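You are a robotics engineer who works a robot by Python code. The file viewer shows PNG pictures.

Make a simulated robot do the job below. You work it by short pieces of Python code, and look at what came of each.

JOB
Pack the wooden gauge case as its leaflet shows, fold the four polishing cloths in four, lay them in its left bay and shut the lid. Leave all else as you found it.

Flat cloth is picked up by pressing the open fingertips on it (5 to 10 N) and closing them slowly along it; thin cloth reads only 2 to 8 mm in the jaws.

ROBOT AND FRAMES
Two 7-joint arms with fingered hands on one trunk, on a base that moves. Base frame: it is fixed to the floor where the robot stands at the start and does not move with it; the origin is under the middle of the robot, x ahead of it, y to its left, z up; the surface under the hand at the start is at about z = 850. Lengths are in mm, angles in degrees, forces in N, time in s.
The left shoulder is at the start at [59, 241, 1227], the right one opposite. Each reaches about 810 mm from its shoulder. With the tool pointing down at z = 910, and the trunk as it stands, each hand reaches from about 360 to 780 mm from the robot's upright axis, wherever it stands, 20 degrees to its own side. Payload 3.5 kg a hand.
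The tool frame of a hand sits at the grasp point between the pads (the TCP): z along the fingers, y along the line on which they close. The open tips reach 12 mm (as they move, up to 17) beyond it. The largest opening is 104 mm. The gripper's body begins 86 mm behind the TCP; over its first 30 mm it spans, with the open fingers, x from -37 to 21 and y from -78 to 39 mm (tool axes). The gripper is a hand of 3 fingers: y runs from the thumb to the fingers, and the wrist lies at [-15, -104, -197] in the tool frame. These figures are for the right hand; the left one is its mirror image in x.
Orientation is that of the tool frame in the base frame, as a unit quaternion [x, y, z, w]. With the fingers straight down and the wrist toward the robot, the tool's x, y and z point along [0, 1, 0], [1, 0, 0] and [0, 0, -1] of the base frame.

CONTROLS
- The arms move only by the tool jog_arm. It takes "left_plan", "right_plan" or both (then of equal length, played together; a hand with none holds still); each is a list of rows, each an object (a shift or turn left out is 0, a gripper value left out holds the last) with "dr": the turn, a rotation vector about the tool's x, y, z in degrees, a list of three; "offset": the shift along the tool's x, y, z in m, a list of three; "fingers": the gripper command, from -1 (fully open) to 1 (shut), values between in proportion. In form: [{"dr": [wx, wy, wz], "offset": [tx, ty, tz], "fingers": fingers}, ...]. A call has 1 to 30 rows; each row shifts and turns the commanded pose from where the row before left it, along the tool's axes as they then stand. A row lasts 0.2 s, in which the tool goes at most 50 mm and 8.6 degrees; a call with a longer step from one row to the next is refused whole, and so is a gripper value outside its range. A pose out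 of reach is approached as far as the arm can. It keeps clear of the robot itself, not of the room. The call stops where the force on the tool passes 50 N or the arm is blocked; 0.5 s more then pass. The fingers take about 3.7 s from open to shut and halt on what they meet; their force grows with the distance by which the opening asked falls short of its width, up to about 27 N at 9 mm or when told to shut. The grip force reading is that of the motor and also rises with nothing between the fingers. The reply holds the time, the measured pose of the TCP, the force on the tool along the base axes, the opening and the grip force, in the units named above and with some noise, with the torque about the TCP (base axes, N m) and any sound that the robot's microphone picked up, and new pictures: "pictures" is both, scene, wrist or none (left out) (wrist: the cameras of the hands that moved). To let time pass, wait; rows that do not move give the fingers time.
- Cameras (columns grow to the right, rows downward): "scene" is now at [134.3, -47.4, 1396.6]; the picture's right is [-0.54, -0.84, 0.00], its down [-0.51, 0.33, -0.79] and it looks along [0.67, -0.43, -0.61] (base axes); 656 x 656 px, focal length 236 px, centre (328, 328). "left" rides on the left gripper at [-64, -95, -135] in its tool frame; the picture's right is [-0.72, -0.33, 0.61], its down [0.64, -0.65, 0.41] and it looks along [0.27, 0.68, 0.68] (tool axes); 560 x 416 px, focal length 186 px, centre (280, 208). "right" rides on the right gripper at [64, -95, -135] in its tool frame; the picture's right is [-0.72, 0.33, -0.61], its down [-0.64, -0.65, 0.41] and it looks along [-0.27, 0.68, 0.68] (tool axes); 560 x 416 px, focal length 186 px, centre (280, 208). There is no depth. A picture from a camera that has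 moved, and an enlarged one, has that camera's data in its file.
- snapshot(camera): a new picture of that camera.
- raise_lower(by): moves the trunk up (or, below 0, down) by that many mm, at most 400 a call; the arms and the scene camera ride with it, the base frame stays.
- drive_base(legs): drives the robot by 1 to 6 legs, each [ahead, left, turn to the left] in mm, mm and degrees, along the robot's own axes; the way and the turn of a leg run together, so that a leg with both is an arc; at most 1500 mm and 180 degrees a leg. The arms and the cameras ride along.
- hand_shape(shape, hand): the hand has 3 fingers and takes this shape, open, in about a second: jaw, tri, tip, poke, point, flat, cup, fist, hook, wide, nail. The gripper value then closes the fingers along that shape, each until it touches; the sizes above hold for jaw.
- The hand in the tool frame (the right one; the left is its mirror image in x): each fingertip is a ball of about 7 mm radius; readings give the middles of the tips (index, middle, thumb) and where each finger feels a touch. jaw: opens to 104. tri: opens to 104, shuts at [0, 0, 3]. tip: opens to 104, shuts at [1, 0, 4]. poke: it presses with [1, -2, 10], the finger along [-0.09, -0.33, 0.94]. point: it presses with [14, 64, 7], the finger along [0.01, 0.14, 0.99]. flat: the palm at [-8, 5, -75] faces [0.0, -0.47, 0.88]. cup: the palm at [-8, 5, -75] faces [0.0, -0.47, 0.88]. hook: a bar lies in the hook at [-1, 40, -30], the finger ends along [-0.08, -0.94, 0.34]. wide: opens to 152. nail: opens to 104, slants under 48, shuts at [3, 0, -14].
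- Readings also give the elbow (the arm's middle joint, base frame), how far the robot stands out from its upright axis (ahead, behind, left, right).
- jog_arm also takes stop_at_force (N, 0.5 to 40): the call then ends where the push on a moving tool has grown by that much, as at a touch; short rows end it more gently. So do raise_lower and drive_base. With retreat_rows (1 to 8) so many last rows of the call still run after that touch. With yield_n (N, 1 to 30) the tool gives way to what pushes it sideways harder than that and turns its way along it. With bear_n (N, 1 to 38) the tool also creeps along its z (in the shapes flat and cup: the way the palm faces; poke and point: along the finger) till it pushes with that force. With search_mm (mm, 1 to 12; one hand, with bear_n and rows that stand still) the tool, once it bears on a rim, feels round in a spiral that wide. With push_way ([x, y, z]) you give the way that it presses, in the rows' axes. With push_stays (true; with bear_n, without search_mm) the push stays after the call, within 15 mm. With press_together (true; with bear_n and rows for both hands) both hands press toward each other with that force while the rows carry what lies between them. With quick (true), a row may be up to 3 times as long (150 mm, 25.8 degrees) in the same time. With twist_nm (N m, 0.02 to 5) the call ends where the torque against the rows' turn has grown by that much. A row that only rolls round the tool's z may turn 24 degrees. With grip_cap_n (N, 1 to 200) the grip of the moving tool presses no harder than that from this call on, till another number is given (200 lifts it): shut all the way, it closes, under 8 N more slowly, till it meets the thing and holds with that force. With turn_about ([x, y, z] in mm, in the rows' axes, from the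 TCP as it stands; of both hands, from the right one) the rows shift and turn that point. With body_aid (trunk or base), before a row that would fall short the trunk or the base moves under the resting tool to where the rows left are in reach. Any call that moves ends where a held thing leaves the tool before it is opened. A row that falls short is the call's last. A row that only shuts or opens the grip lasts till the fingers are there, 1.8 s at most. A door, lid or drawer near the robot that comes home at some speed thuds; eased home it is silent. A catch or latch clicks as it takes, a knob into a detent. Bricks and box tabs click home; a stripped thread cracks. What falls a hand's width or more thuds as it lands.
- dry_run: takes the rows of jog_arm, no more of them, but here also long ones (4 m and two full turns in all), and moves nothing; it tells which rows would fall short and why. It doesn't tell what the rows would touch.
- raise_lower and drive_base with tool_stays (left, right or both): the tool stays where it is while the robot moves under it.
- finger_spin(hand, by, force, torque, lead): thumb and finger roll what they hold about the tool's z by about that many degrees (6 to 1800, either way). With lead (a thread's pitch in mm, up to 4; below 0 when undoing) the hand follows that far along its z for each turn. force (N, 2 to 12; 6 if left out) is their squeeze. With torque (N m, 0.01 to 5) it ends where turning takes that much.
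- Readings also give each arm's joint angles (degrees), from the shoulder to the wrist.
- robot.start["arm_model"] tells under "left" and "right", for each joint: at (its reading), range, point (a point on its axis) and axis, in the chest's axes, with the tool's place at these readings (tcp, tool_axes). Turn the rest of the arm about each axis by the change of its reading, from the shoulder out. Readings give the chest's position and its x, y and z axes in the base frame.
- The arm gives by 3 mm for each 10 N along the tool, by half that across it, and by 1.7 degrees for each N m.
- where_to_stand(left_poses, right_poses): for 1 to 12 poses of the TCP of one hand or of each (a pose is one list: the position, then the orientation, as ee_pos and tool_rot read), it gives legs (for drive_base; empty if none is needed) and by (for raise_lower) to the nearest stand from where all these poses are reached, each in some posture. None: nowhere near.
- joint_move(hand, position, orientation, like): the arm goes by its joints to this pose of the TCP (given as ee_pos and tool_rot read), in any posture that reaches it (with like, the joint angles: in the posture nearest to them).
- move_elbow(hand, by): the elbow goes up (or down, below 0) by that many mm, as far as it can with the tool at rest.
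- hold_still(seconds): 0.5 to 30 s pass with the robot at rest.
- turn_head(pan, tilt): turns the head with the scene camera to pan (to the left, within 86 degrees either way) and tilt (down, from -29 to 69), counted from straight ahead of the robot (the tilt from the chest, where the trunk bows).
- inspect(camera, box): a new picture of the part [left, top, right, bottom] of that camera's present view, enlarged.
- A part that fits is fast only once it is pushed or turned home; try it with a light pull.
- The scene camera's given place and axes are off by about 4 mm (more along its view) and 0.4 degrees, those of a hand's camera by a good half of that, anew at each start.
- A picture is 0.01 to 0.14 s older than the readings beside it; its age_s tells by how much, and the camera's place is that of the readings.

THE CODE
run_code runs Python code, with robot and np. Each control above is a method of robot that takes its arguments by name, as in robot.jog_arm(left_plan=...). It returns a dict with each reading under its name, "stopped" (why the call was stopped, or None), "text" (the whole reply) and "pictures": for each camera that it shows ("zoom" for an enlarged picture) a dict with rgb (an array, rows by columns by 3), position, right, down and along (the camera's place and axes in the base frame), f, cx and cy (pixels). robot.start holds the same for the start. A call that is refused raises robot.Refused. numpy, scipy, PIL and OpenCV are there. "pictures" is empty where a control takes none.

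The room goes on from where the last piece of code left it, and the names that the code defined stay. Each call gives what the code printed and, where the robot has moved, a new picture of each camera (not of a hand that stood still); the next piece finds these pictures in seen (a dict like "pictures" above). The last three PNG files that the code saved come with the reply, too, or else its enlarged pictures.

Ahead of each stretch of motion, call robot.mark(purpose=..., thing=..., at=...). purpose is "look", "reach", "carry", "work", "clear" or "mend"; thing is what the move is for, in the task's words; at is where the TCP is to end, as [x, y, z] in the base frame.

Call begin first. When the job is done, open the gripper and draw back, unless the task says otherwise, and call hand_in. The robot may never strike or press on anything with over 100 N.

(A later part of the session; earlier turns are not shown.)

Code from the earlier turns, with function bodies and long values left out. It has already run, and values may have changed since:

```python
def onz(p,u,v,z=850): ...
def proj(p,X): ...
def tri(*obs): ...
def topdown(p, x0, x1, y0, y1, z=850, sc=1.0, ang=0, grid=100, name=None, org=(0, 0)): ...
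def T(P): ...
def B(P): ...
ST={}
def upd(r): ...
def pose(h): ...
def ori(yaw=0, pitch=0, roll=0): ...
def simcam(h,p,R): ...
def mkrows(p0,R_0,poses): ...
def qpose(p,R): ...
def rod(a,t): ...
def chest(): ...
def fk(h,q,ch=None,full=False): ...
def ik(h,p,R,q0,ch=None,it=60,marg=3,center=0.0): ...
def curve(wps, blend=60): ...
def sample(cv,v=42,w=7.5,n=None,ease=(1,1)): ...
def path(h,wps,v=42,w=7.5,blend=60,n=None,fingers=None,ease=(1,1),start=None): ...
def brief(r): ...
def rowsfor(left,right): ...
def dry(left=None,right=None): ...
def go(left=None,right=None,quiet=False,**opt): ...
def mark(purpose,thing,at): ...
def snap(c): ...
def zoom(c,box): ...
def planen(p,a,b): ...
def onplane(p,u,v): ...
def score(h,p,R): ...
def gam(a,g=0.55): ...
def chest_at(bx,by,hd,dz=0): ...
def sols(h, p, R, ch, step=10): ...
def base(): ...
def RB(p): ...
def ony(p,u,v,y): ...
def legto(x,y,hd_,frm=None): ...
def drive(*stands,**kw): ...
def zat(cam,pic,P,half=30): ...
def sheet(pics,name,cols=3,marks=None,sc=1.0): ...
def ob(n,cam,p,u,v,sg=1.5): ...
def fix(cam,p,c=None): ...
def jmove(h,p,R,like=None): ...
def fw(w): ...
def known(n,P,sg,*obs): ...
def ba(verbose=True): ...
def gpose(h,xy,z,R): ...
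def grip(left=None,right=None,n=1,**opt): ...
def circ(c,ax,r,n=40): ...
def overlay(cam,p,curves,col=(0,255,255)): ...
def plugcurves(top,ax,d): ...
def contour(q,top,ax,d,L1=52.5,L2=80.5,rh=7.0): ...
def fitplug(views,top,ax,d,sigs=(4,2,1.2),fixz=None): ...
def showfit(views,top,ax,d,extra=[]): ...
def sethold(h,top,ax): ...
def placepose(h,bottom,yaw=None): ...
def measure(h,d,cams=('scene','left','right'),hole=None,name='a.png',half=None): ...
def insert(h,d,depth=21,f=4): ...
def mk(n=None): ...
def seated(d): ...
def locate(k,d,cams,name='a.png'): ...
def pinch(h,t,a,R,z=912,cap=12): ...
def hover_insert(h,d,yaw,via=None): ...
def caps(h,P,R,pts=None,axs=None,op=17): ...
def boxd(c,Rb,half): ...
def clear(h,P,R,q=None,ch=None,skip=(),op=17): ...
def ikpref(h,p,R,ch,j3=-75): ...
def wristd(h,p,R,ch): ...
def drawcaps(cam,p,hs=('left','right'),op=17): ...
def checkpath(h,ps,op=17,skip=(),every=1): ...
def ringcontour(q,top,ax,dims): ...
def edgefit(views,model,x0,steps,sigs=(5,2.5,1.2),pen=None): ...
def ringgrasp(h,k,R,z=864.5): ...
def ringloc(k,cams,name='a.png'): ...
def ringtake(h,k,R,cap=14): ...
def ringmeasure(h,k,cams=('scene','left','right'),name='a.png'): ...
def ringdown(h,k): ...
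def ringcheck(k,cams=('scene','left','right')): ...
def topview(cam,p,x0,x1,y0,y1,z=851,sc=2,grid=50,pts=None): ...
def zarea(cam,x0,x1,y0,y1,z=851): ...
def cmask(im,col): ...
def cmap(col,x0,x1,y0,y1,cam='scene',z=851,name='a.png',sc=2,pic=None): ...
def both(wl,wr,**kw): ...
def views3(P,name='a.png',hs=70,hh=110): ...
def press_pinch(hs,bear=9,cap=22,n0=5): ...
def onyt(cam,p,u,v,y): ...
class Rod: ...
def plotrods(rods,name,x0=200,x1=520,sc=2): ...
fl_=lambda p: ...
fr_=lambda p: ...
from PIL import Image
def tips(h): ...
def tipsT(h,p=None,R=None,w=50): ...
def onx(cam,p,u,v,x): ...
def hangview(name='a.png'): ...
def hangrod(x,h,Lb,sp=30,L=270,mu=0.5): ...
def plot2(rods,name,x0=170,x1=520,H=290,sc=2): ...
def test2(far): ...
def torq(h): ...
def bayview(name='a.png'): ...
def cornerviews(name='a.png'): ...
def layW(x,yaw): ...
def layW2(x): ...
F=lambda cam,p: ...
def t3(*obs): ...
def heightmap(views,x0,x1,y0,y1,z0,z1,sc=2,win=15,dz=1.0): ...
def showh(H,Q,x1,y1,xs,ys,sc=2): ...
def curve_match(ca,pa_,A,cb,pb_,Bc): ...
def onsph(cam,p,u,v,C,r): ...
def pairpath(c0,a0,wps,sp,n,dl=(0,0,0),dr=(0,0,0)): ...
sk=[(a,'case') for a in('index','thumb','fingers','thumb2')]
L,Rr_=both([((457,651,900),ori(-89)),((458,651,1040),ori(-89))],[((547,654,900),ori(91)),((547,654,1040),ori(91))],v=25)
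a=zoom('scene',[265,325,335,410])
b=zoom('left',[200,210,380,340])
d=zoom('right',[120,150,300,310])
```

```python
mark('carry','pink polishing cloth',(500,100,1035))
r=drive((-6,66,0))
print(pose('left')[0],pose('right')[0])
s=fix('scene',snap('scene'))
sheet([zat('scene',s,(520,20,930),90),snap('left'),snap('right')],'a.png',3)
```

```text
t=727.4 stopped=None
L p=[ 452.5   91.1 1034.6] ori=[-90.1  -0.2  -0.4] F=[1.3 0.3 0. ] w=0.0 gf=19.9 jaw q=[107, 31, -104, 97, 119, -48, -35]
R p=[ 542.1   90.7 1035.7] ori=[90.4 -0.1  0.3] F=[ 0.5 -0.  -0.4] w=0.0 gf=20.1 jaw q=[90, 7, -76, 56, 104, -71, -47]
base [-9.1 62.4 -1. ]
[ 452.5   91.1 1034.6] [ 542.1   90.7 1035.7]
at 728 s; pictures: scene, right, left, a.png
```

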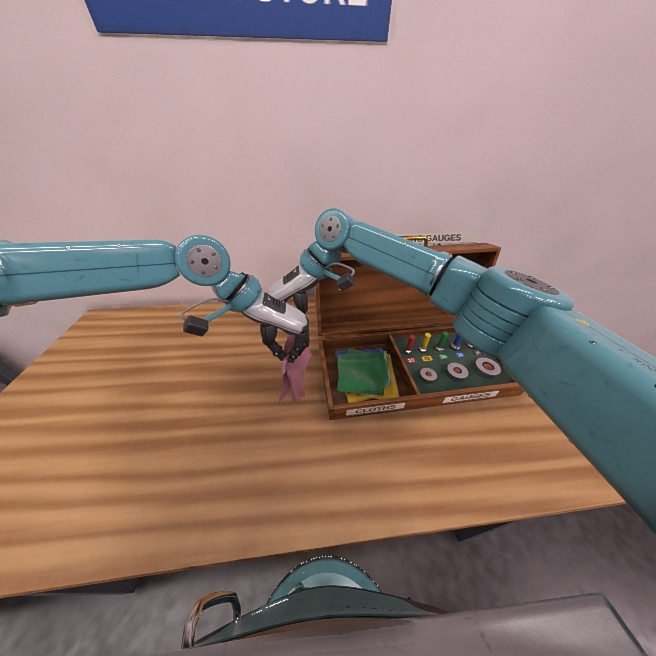

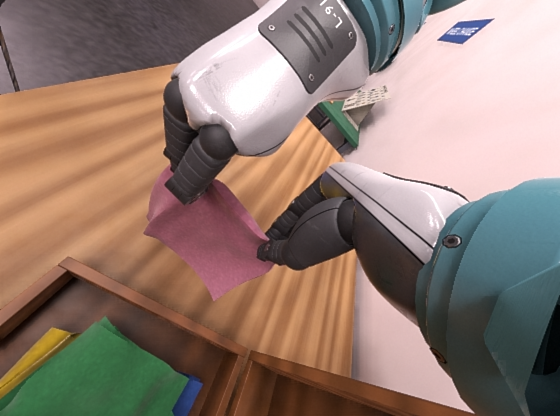

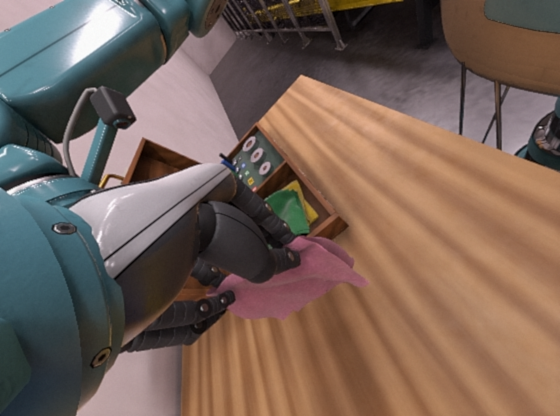

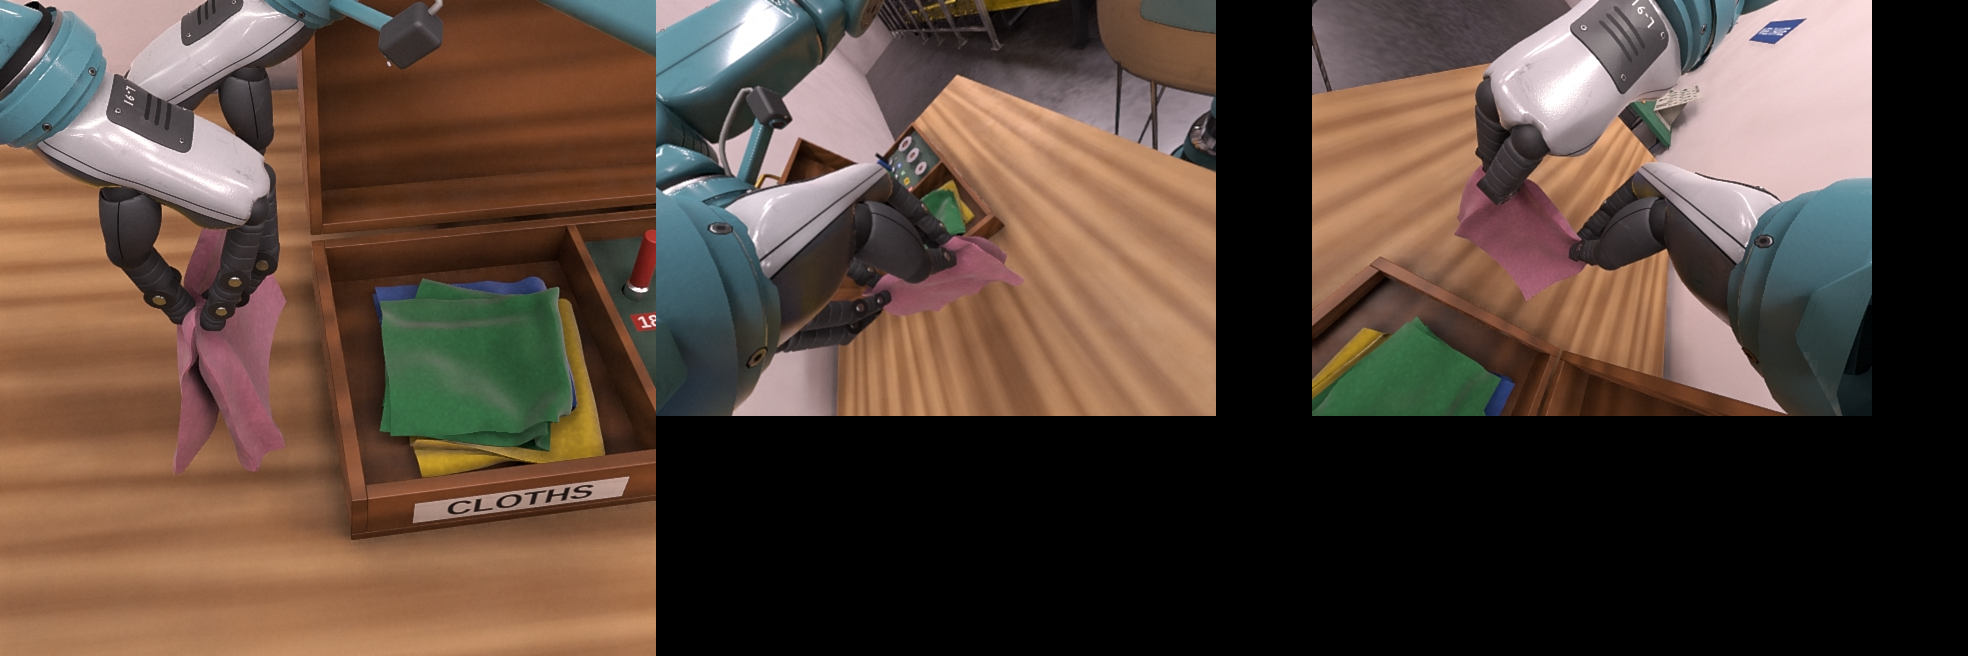

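```python
xn,xf=484,573
mark('carry','pink polishing cloth',(528,-120,918))
WL=[((xn-8,60,1007),ori(-86)),((xn,15,992),ori(-80)),((xn,-35,979),ori(-73)),((xn,-62,967),ori(-68))]
WR=[((xf-8,60,1007),ori(90,3)),((xf,15,992),ori(90,7)),((xf,-35,979),ori(90,10)),((xf,-62,967),ori(90,12))]
L,Rr_=both(WL,WR,v=16,blend=25)
print(sk)
checkpath('left',L,op=2,skip=sk);checkpath('right',Rr_,op=2,skip=sk)
ok=dry(L,Rr_)
```

```text
[('index', 'case'), ('thumb', 'case'), ('fingers', 'case'), ('thumb2', 'case')]
((102.0, 'thumb/table'), np.float64(0.1)) max ik err 0.2 [ 108.    0. -119.   78.  104.  -28.    7.]
((40.7, 'wrist/lid'), np.float64(0.0)) max ik err 0.2 [ 78.  24. -67.  50. 114. -74. -75.]
13 rows: every row is in reach
at 728 s; pictures: scene
```

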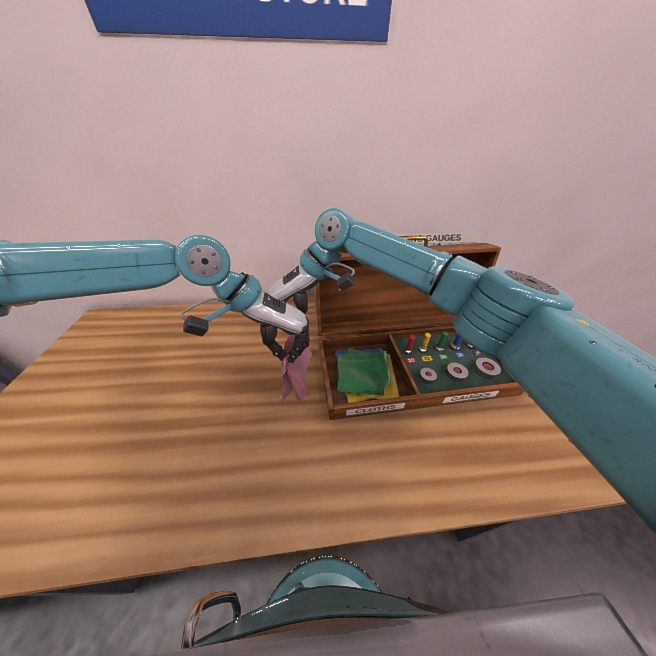

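```python
go(L,Rr_)
bayview()
```

```text
t=732.6 stopped=None
L p=[484.6 -62.3 967.5] ori=[-67.9  -0.   -0.1] F=[ 3.4 -0.5  0.3] w=0.0 gf=20.0 jaw q=[107, 0, -119, 78, 104, -28, 7]
R p=[572.5 -62.4 965.7] ori=[90.  12.1 -0. ] F=[-3.2  0.7  0.8] w=0.0 gf=20.2 jaw q=[76, 24, -64, 50, 112, -75, -75]
left joints allow a turn about the tool's z of: [50.0, 0.0]
right joints allow a turn about the tool's z of: [90.0, -10.0]
at 733 s; pictures: scene, right, left, a.png
```

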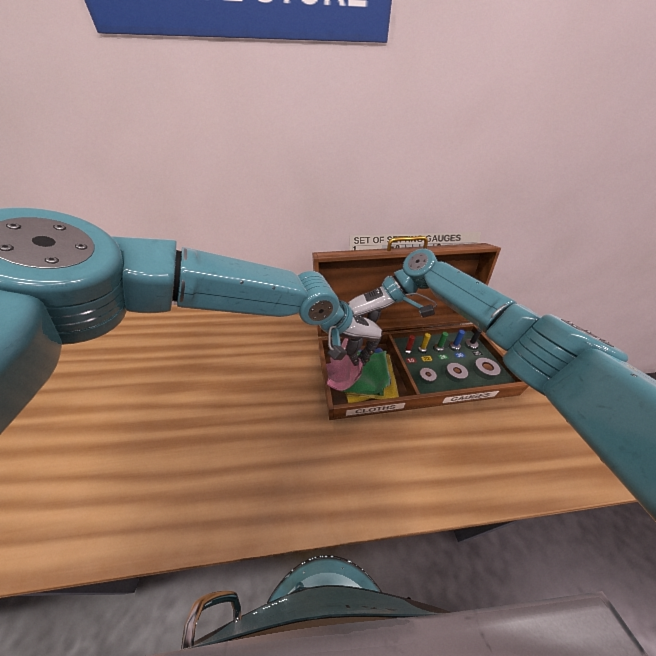

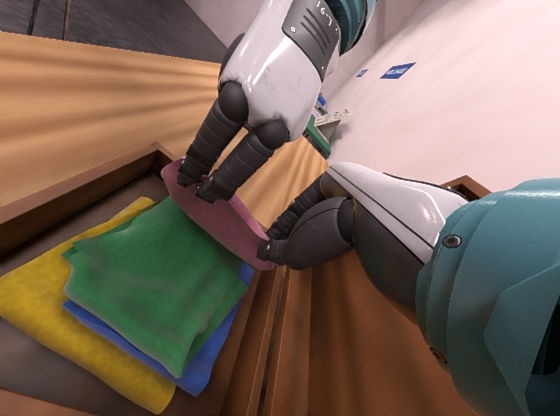

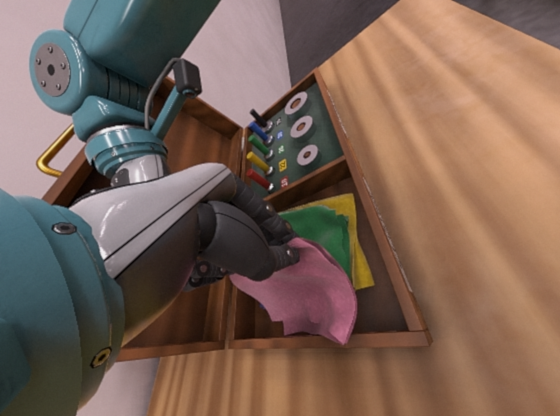

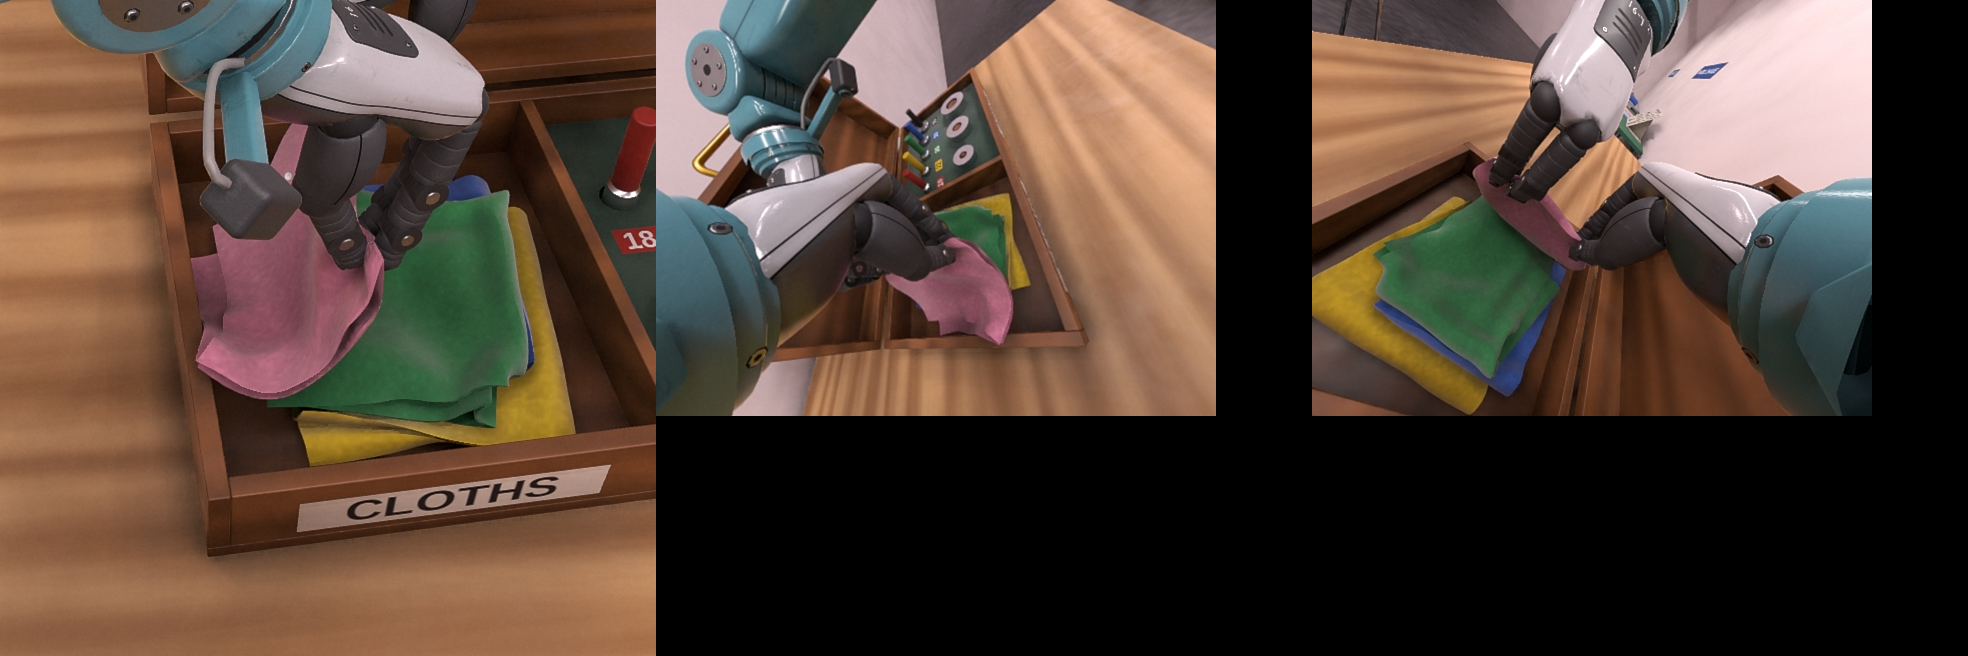

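```python
xn,xf=486,572
WL=[((xn,-89,950),ori(-66)),((xn,-108,933),ori(-66)),((xn,-121,917),ori(-66))]
WR=[((xf,-89,950),ori(90,14)),((xf,-108,933),ori(90,16)),((xf,-121,917),ori(90,17))]
L,Rr_=both(WL,WR,v=12,blend=15)
checkpath('left',L,op=2,skip=sk);checkpath('right',Rr_,op=2,skip=sk)
if dry(L,Rr_):
    go(L,Rr_)
    bayview()
```

```text
((52.0, 'thumb/table'), np.float64(0.0)) max ik err 0.3 [  98.  -12. -120.   61.  103.  -28.    7.]
((35.9, 'wrist/lid'), np.float64(0.1)) max ik err 0.3 [ 72.  24. -61.  34. 117. -81. -93.]
9 rows: every row is in reach
t=735.1 stopped=None
L p=[ 485.1 -121.3  917.4] ori=[-66.3   0.3   0.1] F=[2.9 0.2 0.9] w=0.0 gf=20.2 jaw q=[92, -9, -109, 62, 89, -35, 8]
R p=[ 572.4 -120.3  918. ] ori=[90.1 16.8 -0.1] F=[-2.2  0.3  0.7] w=0.0 gf=20.0 jaw q=[72, 24, -60, 34, 116, -81, -93]
left joints allow a turn about the tool's z of: [0.0, 0.0]
right joints allow a turn about the tool's z of: [50.0, 0.0]
at 735 s; pictures: scene, right, left, a.png
```

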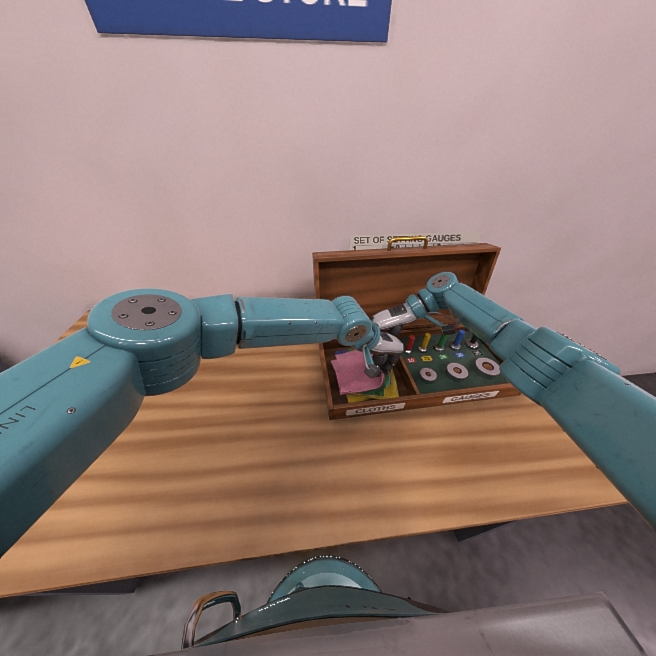

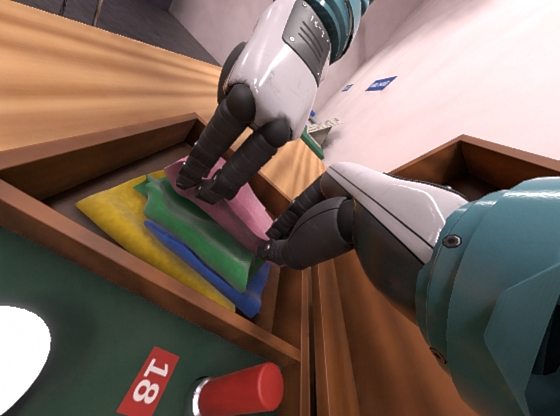

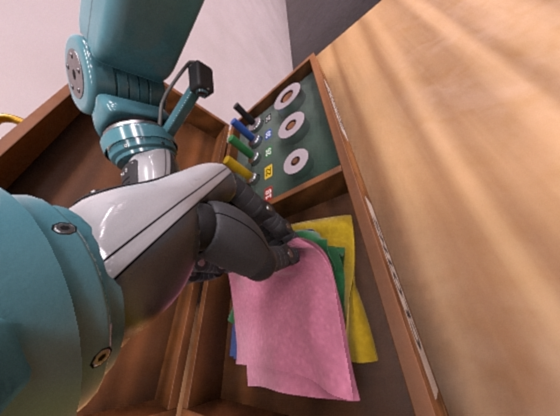

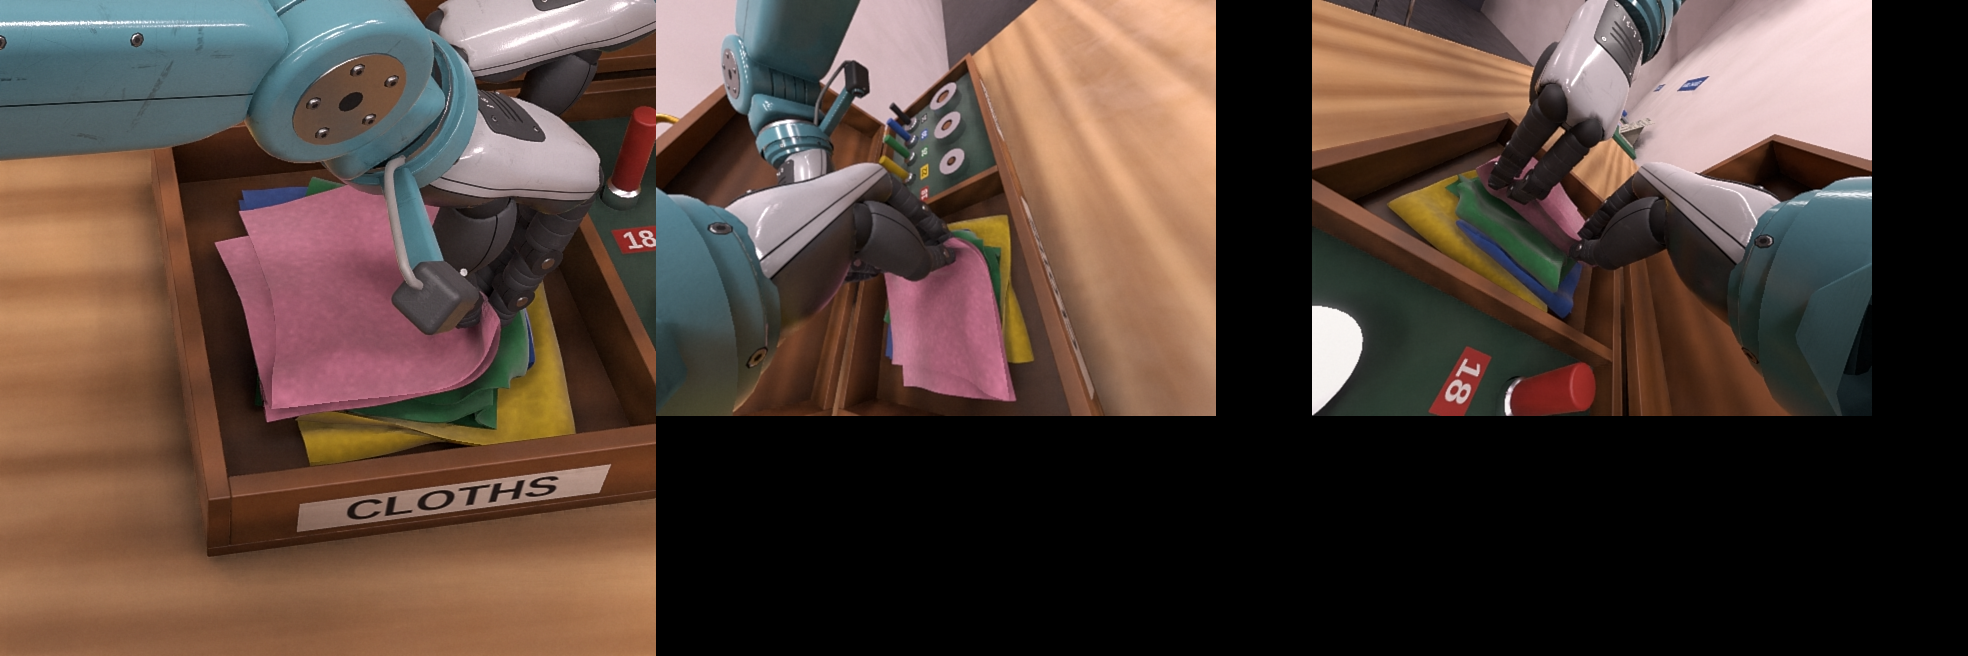

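```python
mark('clear','pink polishing cloth',(528,-125,955))
grip(fw(20),fw(20))
WL=[((484,-124,935),ori(-66)),((482,-120,958),ori(-64))]
WR=[((572,-124,935),ori(90,16)),((571,-124,958),ori(86,15))]
L,Rr_=both(WL,WR,v=14,blend=10)
if dry(L,Rr_):
    go(L,Rr_)
    bayview()
print([ (j['range'],j['at']) for j in robot.start['arm_model']['right']['joints']] if isinstance(robot.start['arm_model']['right'],dict) and 'joints' in robot.start['arm_model']['right'] else robot.start['arm_model']['right'])
print({k:v for k,v in ST.items() if 'trunk' in k or 'chest' in k or 'stands' in k})
```

```text
t=736.3 stopped=None
L p=[ 484.8 -120.9  917.1] ori=[-66.3   0.2   0.1] F=[0.6 0.6 0.9] w=21.7 gf=0.0 jaw q=[92, -9, -109, 62, 89, -35, 9]
R p=[ 572.8 -120.3  918.1] ori=[90.1 16.8 -0.1] F=[ 0.2 -0.5  0.8] w=19.8 gf=0.0 jaw q=[72, 24, -60, 34, 116, -81, -93]
left_mean force: [1.38, 0.0, 0.8]
right_mean force: [-0.5, 0.17, 0.73]
left joints allow a turn about the tool's z of: [0.0, 0.0]
right joints allow a turn about the tool's z of: [50.0, 0.0]
5 rows: every row is in reach
t=737.9 stopped=None
L p=[ 482.6 -119.8  957.5] ori=[-64.    0.1   0.1] F=[ 0.   0.2 -0.6] w=21.7 gf=0.1 jaw q=[92, -6, -99, 67, 80, -44, 15]
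R p=[ 571.1 -124.5  957.9] ori=[85.8 15.4  0.1] F=[ 0.1 -0.4 -0.2] w=19.8 gf=0.0 jaw q=[74, 32, -64, 51, 118, -75, -80]
left joints allow a turn about the tool's z of: [40.0, -70.0]
right joints allow a turn about the tool's z of: [90.0, -20.0]
{'at': array([  -9.1,   75.1,   46.3,  125.1, -101.4,   89.4, -156.3]), 'range': array([[ -66.,  170.],
       [ -23.,  147.],
       [-147.,  147.],
       [   2.,  144.],
       [-164.,  164.],
       [-115.,  115.],
       [-172.,  172.]]), 'point': array([[  20. , -173.5,    0. ],
       [  20. , -240.5,    0. ],
       [  16.3, -328. ,  -23. ],
       [  30.5, -537.3,  -59.9],
       [ 102.5, -527.2,   -1. ],
       [ 229.8, -451. ,  116.6],
       [ 267.5, -450.9,   76.7]]), 'axis': array([[ 0. , -1. ,  0. ],
       [-1. ,  0. ,  0.2],
       [-0. , -1. , -0.3],
       [-0.6, -0.2,  0.8],
       [ 0.7,  0.4,  0.6],
       [-0.3,  0.9, -0.3],
       [ 0.7,  0. , -0.7]]), 'slides': [False, False, False, False, False, False, False], 'tcp': array([ 355.5, -435.6,  -67.7]), 'tool_axes': array([[-0. ,  1. ,  0. ],
       [ 1. ,  0. ,  0.1],
       [ 0.1,  0. , -1. ]]), 'R': array([[-0. ,  1. ,  0.1],
       [ 1. ,  0. ,  0. ],
       [ 0. ,  0.1, -1. ]])}
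{'trunk travel left (down, up)': [-325.0, 429.0], 'stands out': [630.0, 240.0, 300.0, 450.0], 'chest position': [51.0, 45.9, 1231.0], 'chest axes': [[0.9171, -0.3837, -0.1082], [0.386, 0.9225, 0.0], [0.0998, -0.0418, 0.9941]]}
at 738 s; pictures: scene, right, left, a.png
```

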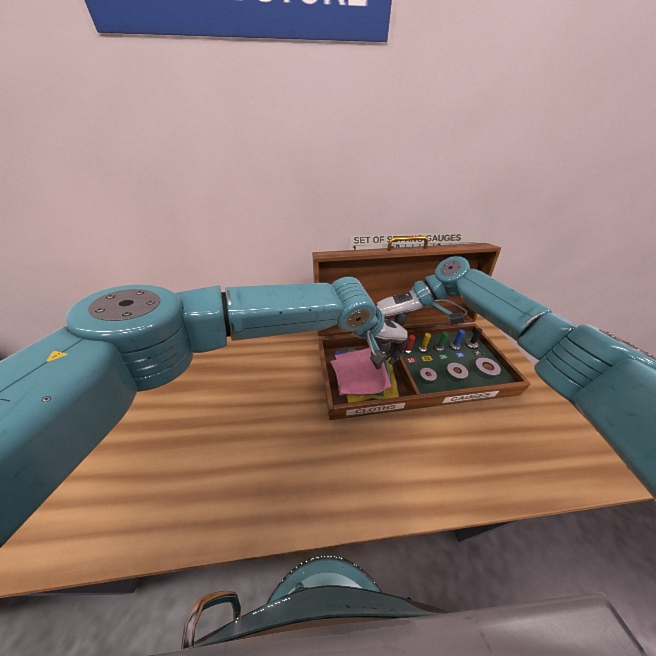

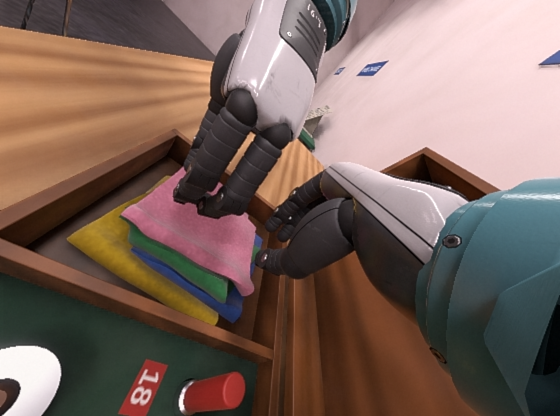

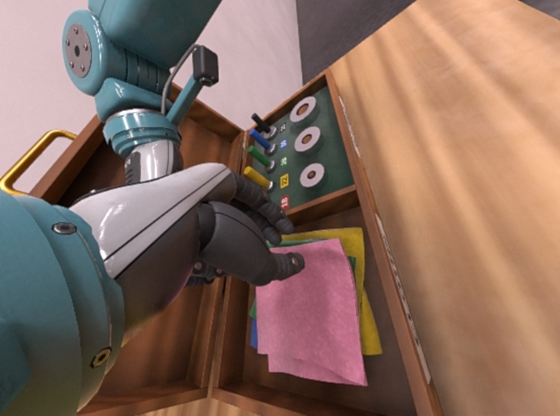

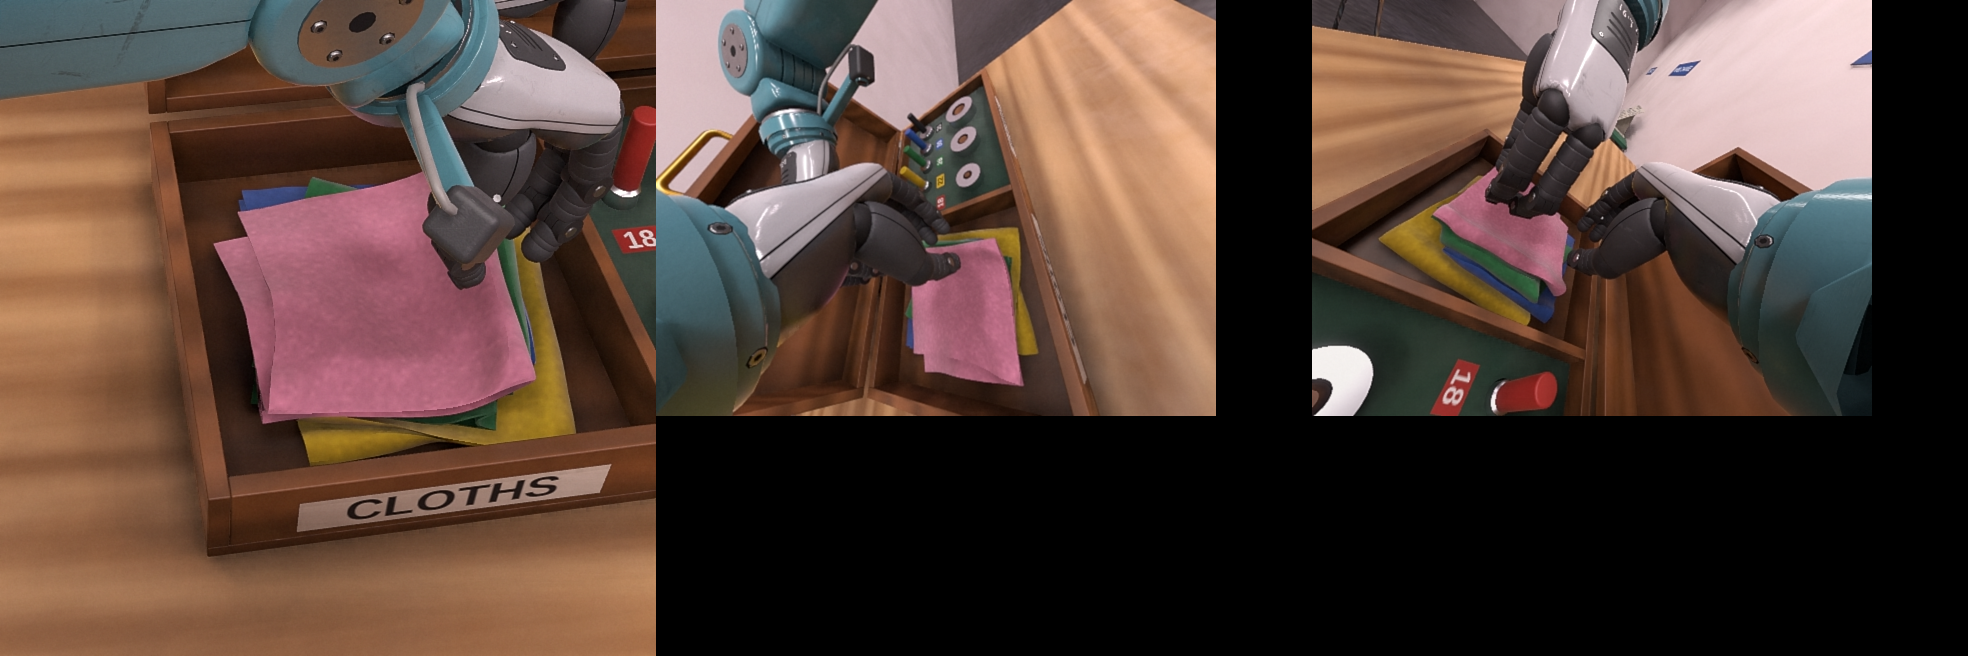

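```python
zs=zoom('scene',[320,335,400,415]);zl=zoom('left',[210,200,430,410])
sheet([zs,zl],'a.png',2)
hs_=zoom('scene',[375,215,445,285]);hl=zoom('left',[0,100,140,204])
sheet([hs_,hl],'b.png',2)
print(zs['rgb'].shape,zl['rgb'].shape,hl['rgb'].shape)
```

```text
(656, 656, 3) (416, 560, 3) (416, 560, 3)
at 738 s; pictures: a.png, b.png
```

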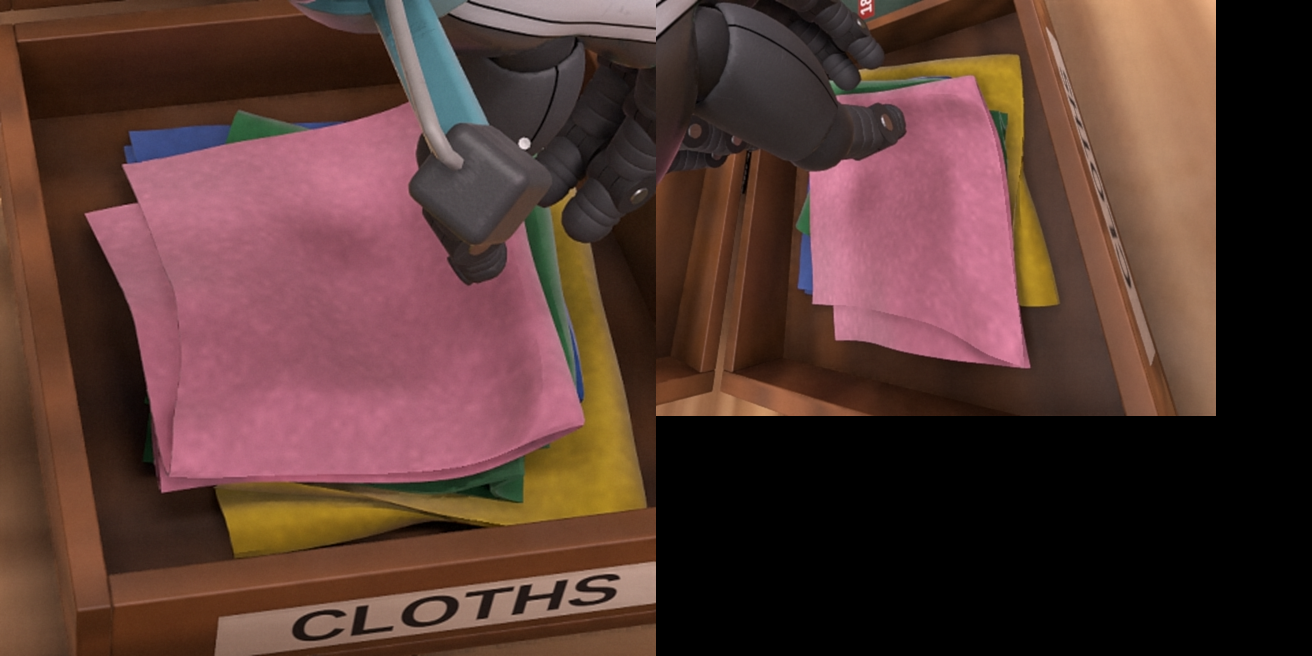

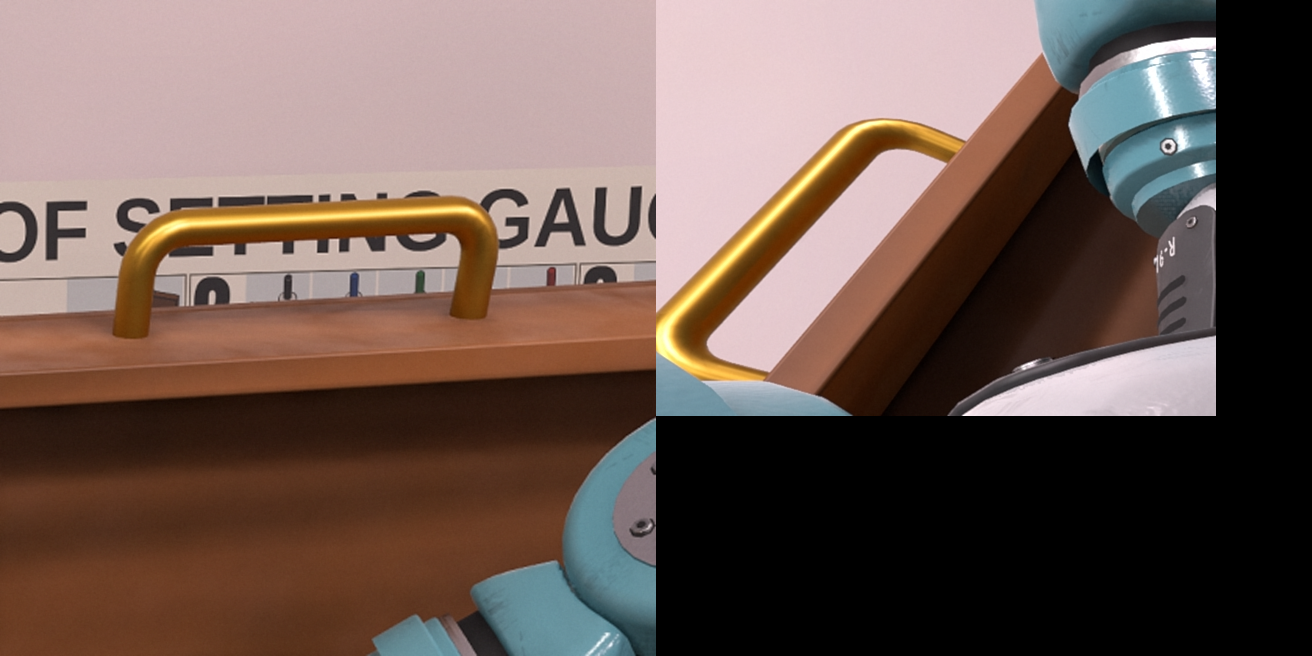

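```python
for n,a,b in [('upper far-left',(124,165),(813-656,304)),('lower far-left',(86,214),(836-656,340)),('near-left upper',(171,475),(1022-656,365)),('near-left lower',(162,492),(1030-656,368)),('fold near',(584,425),(976-656,77))]:
    print(n,t3(('scene',zs,*a),('left',zl,*b)))
# handle corners (centre line of bends)
print('right bend',t3(('scene',hs_,473,223),('left',hl,876-656,137)))
print('left bend',t3(('scene',hs_,150,238),('left',hl,680-656,342)))
# bar centre line as intersection of two planes
def ray(cam,p,u,v):
    p=fix(cam,p);d=np.array(p['along'])+np.array(p['right'])*(u-p['cx'])/p['f']+np.array(p['down'])*(v-p['cy'])/p['f'];return T(p['position']),T(d/np.linalg.norm(d))
def isect(o,d,o2,n): return o+d*((o2-o)@n)/(d@n)
o2,d1=ray('left',hl,840-656,168);_,d2=ray('left',hl,700-656,302);n=np.cross(d1,d2)
for uv in [(200,227),(310,222),(420,217)]:
    o,d=ray('scene',hs_,*uv);print(isect(o,d,o2,n))
o,d=ray('scene',hs_,310,222);P=isect(o,d,o2,n);print('dia',36*((P-o)@T(hs_['along']))/hs_['f'])
zs2=zoom('scene',[300,235,520,455]);
Image.fromarray(zs2['rgb']).save('a.png')
```

```text
upper far-left (array([593.4, -19.3, 870.8]), [0.5, 0.5])
lower far-left (array([574.7,  -3.7, 868.2]), [0.6, 0.6])
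near-left upper (array([457.5, -15.3, 886.1]), [0.5, 0.5])
near-left lower (array([457.2, -12.9, 877.9]), [0.4, 0.4])
fold near (array([ 456.8, -139.3,  893.4]), [0.1, 0.1])
right bend (array([ 725.8, -265.9, 1148.4]), [1.2, 1.2])
left bend (array([ 722.9, -176.3, 1148.3]), [2.4, 2.4])
[ 722.7 -187.3 1151. ]
[ 725.  -219.5 1150.4]
[ 727.4 -252.1 1149.7]
dia 9.911284230407727
at 738 s; pictures: a.png
```

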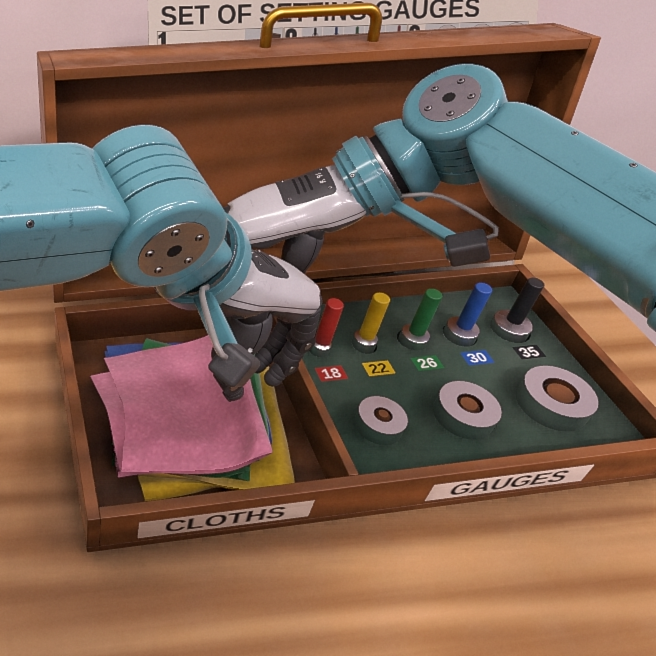

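```python
A1=zoom('scene',[305,322,340,357]);A2=zoom('scene',[300,238,335,273]);A3=zoom('scene',[315,390,350,425])
B1=zoom('left',[170,348,262,416]);B2=zoom('right',[385,125,477,193]);B3=zoom('right',[135,105,227,173])
sheet([A1,A2,A3,B1,B2,B3],'a.png',3)
```

```text
at 738 s; pictures: a.png
```

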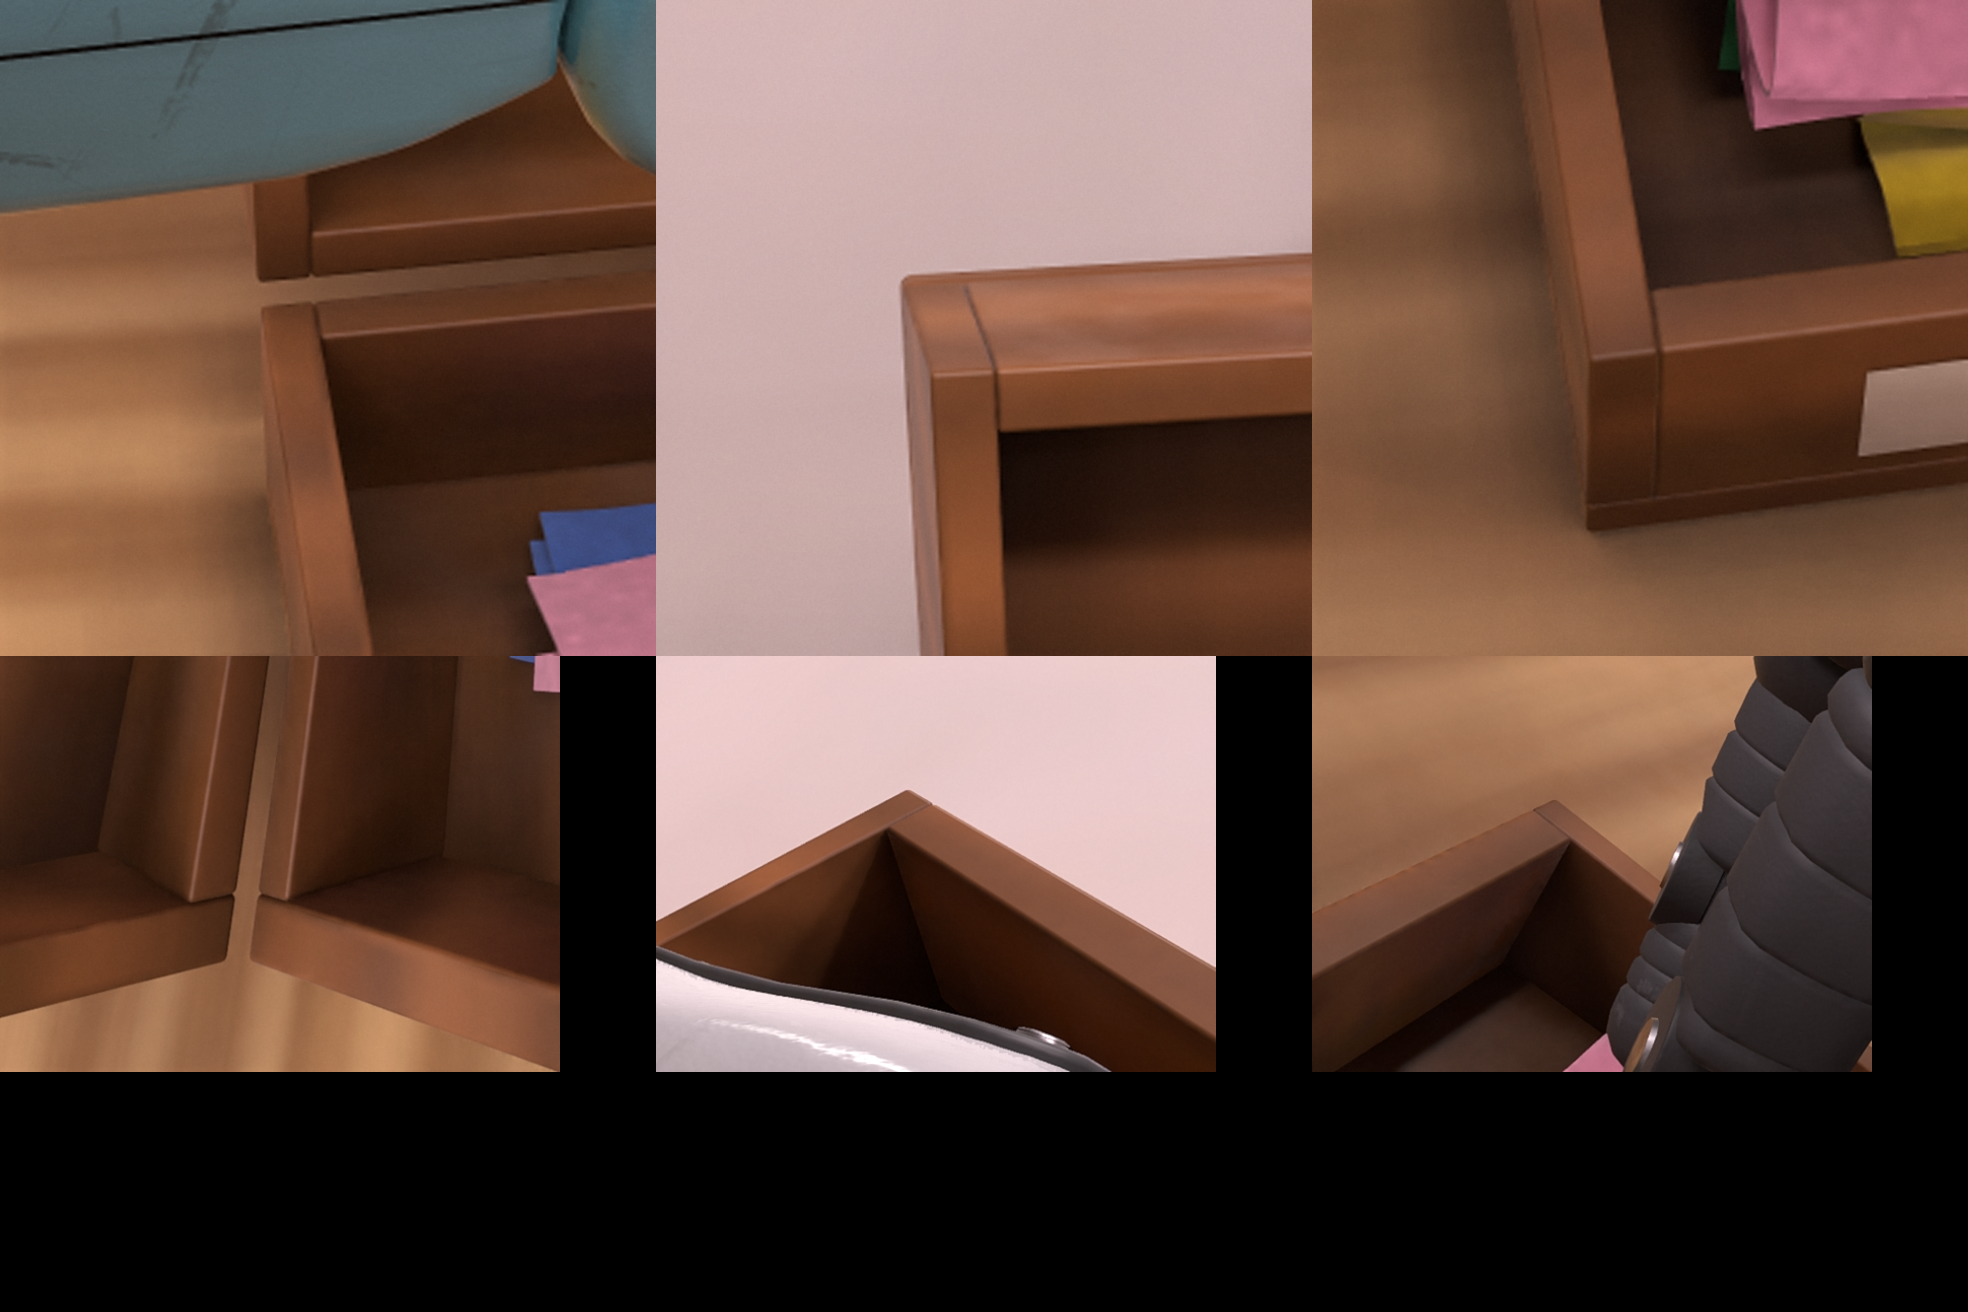

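```python
cb=t3(('scene',A1,261,307),('left',B1,250,961-656));print('case back-left',cb)
lb=t3(('scene',A1,257,282),('left',B1,226,961-656));print('lid back-left',lb)
lf=t3(('scene',A2,932-656,376),('right',B2,908-656,789-656));print('lid front-left',lf)
cf=t3(('scene',A3,1591-1312,358),('right',B3,1556-1312,799-656));print('case front-left',cf)
print('inner', t3(('scene',A1,323,340),('left',B1,288,899-656)), t3(('scene',A1,312,234),('left',B1,190,901-656)))
print('inner f', t3(('scene',A2,1000-656,432),('right',B2,889-656,829-656)), t3(('scene',A3,1652-1312,292),('right',B3,1569-1312,840-656)))
print('table corner',onz(fix('scene',A3),1587-1312,531,850) if 'onz' in globals() else None)
A4=zoom('scene',[480,230,515,265]);A5=zoom('scene',[505,368,540,403]);A6=zoom('scene',[460,310,495,345])
B4=zoom('left',[285,55,377,123]);B5=zoom('left',[200,95,292,163])
sheet([A4,A5,A6,B4,B5],'a.png',3)
```

```text
Traceback (most recent call last):
  File "code289", line 1, in <module>
    cb=t3(('scene',A1,261,307),('left',B1,250,961-656));print('case back-left',cb)
  File "code159", line 3, in t3
    X,e=tri(*[(fix(c_,p_),u,v) for c_,p_,u,v in obs]);return T(X),e
        ~~~^^^^^^^^^^^^^^^^^^^^^^^^^^^^^^^^^^^^^^^^^^
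  File "code2", line 17, in tri
    o,d=ray(p,u,v);M=np.eye(3)-np.outer(d,d);A+=M;b+=M@o;rs.append((o,M))
        ~~~^^^^^^^
TypeError: ray() missing 1 required positional argument: 'v'
at 738 s; pictures: none, as the robot has not moved
```

```python
def ray(p,u,v):
    d=np.array(p['along'],float)+np.array(p['right'])*(u-p['cx'])/p['f']+np.array(p['down'])*(v-p['cy'])/p['f'];return np.array(p['position'],float),d/np.linalg.norm(d)
print(t3(('scene',zs,124,165),('left',zl,813-656,304)))
cb=t3(('scene',A1,261,307),('left',B1,250,961-656));print('case back-left',cb)
lb=t3(('scene',A1,257,282),('left',B1,226,961-656));print('lid back-left',lb)
lf=t3(('scene',A2,932-656,376),('right',B2,908-656,789-656));print('lid front-left',lf)
cf=t3(('scene',A3,1591-1312,358),('right',B3,1556-1312,799-656));print('case front-left',cf)
print('inner', t3(('scene',A1,323,340),('left',B1,288,899-656)), t3(('scene',A1,312,234),('left',B1,190,901-656)))
print('inner f', t3(('scene',A2,1000-656,432),('right',B2,889-656,829-656)), t3(('scene',A3,1652-1312,292),('right',B3,1569-1312,840-656)))
A4=zoom('scene',[480,230,515,265]);A5=zoom('scene',[505,368,540,403]);A6=zoom('scene',[460,310,495,345])
B4=zoom('left',[285,55,377,123]);B5=zoom('left',[200,95,292,163])
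sheet([A4,A5,A6,B4,B5],'a.png',3)
```

```text
(array([593.4, -19.3, 870.8]), [0.5, 0.5])
case back-left (array([639.3,  25.2, 899. ]), [0.5, 0.5])
lid back-left (array([643.5,  25.5, 901.4]), [0.6, 0.6])
lid front-left (array([ 680.5,   27.1, 1127.8]), [0.3, 0.3])
case front-left (array([410.4,  18.1, 899.7]), [1.0, 1.0])
inner (array([629.8,  14.5, 899. ]), [0.7, 0.7]) (array([644.8,  15.1, 911.3]), [0.6, 0.6])
inner f (array([ 679.6,   16.9, 1118.8]), [0.1, 0.1]) (array([419.8,   8.4, 899.3]), [1.0, 1.0])
at 738 s; pictures: a.png
```

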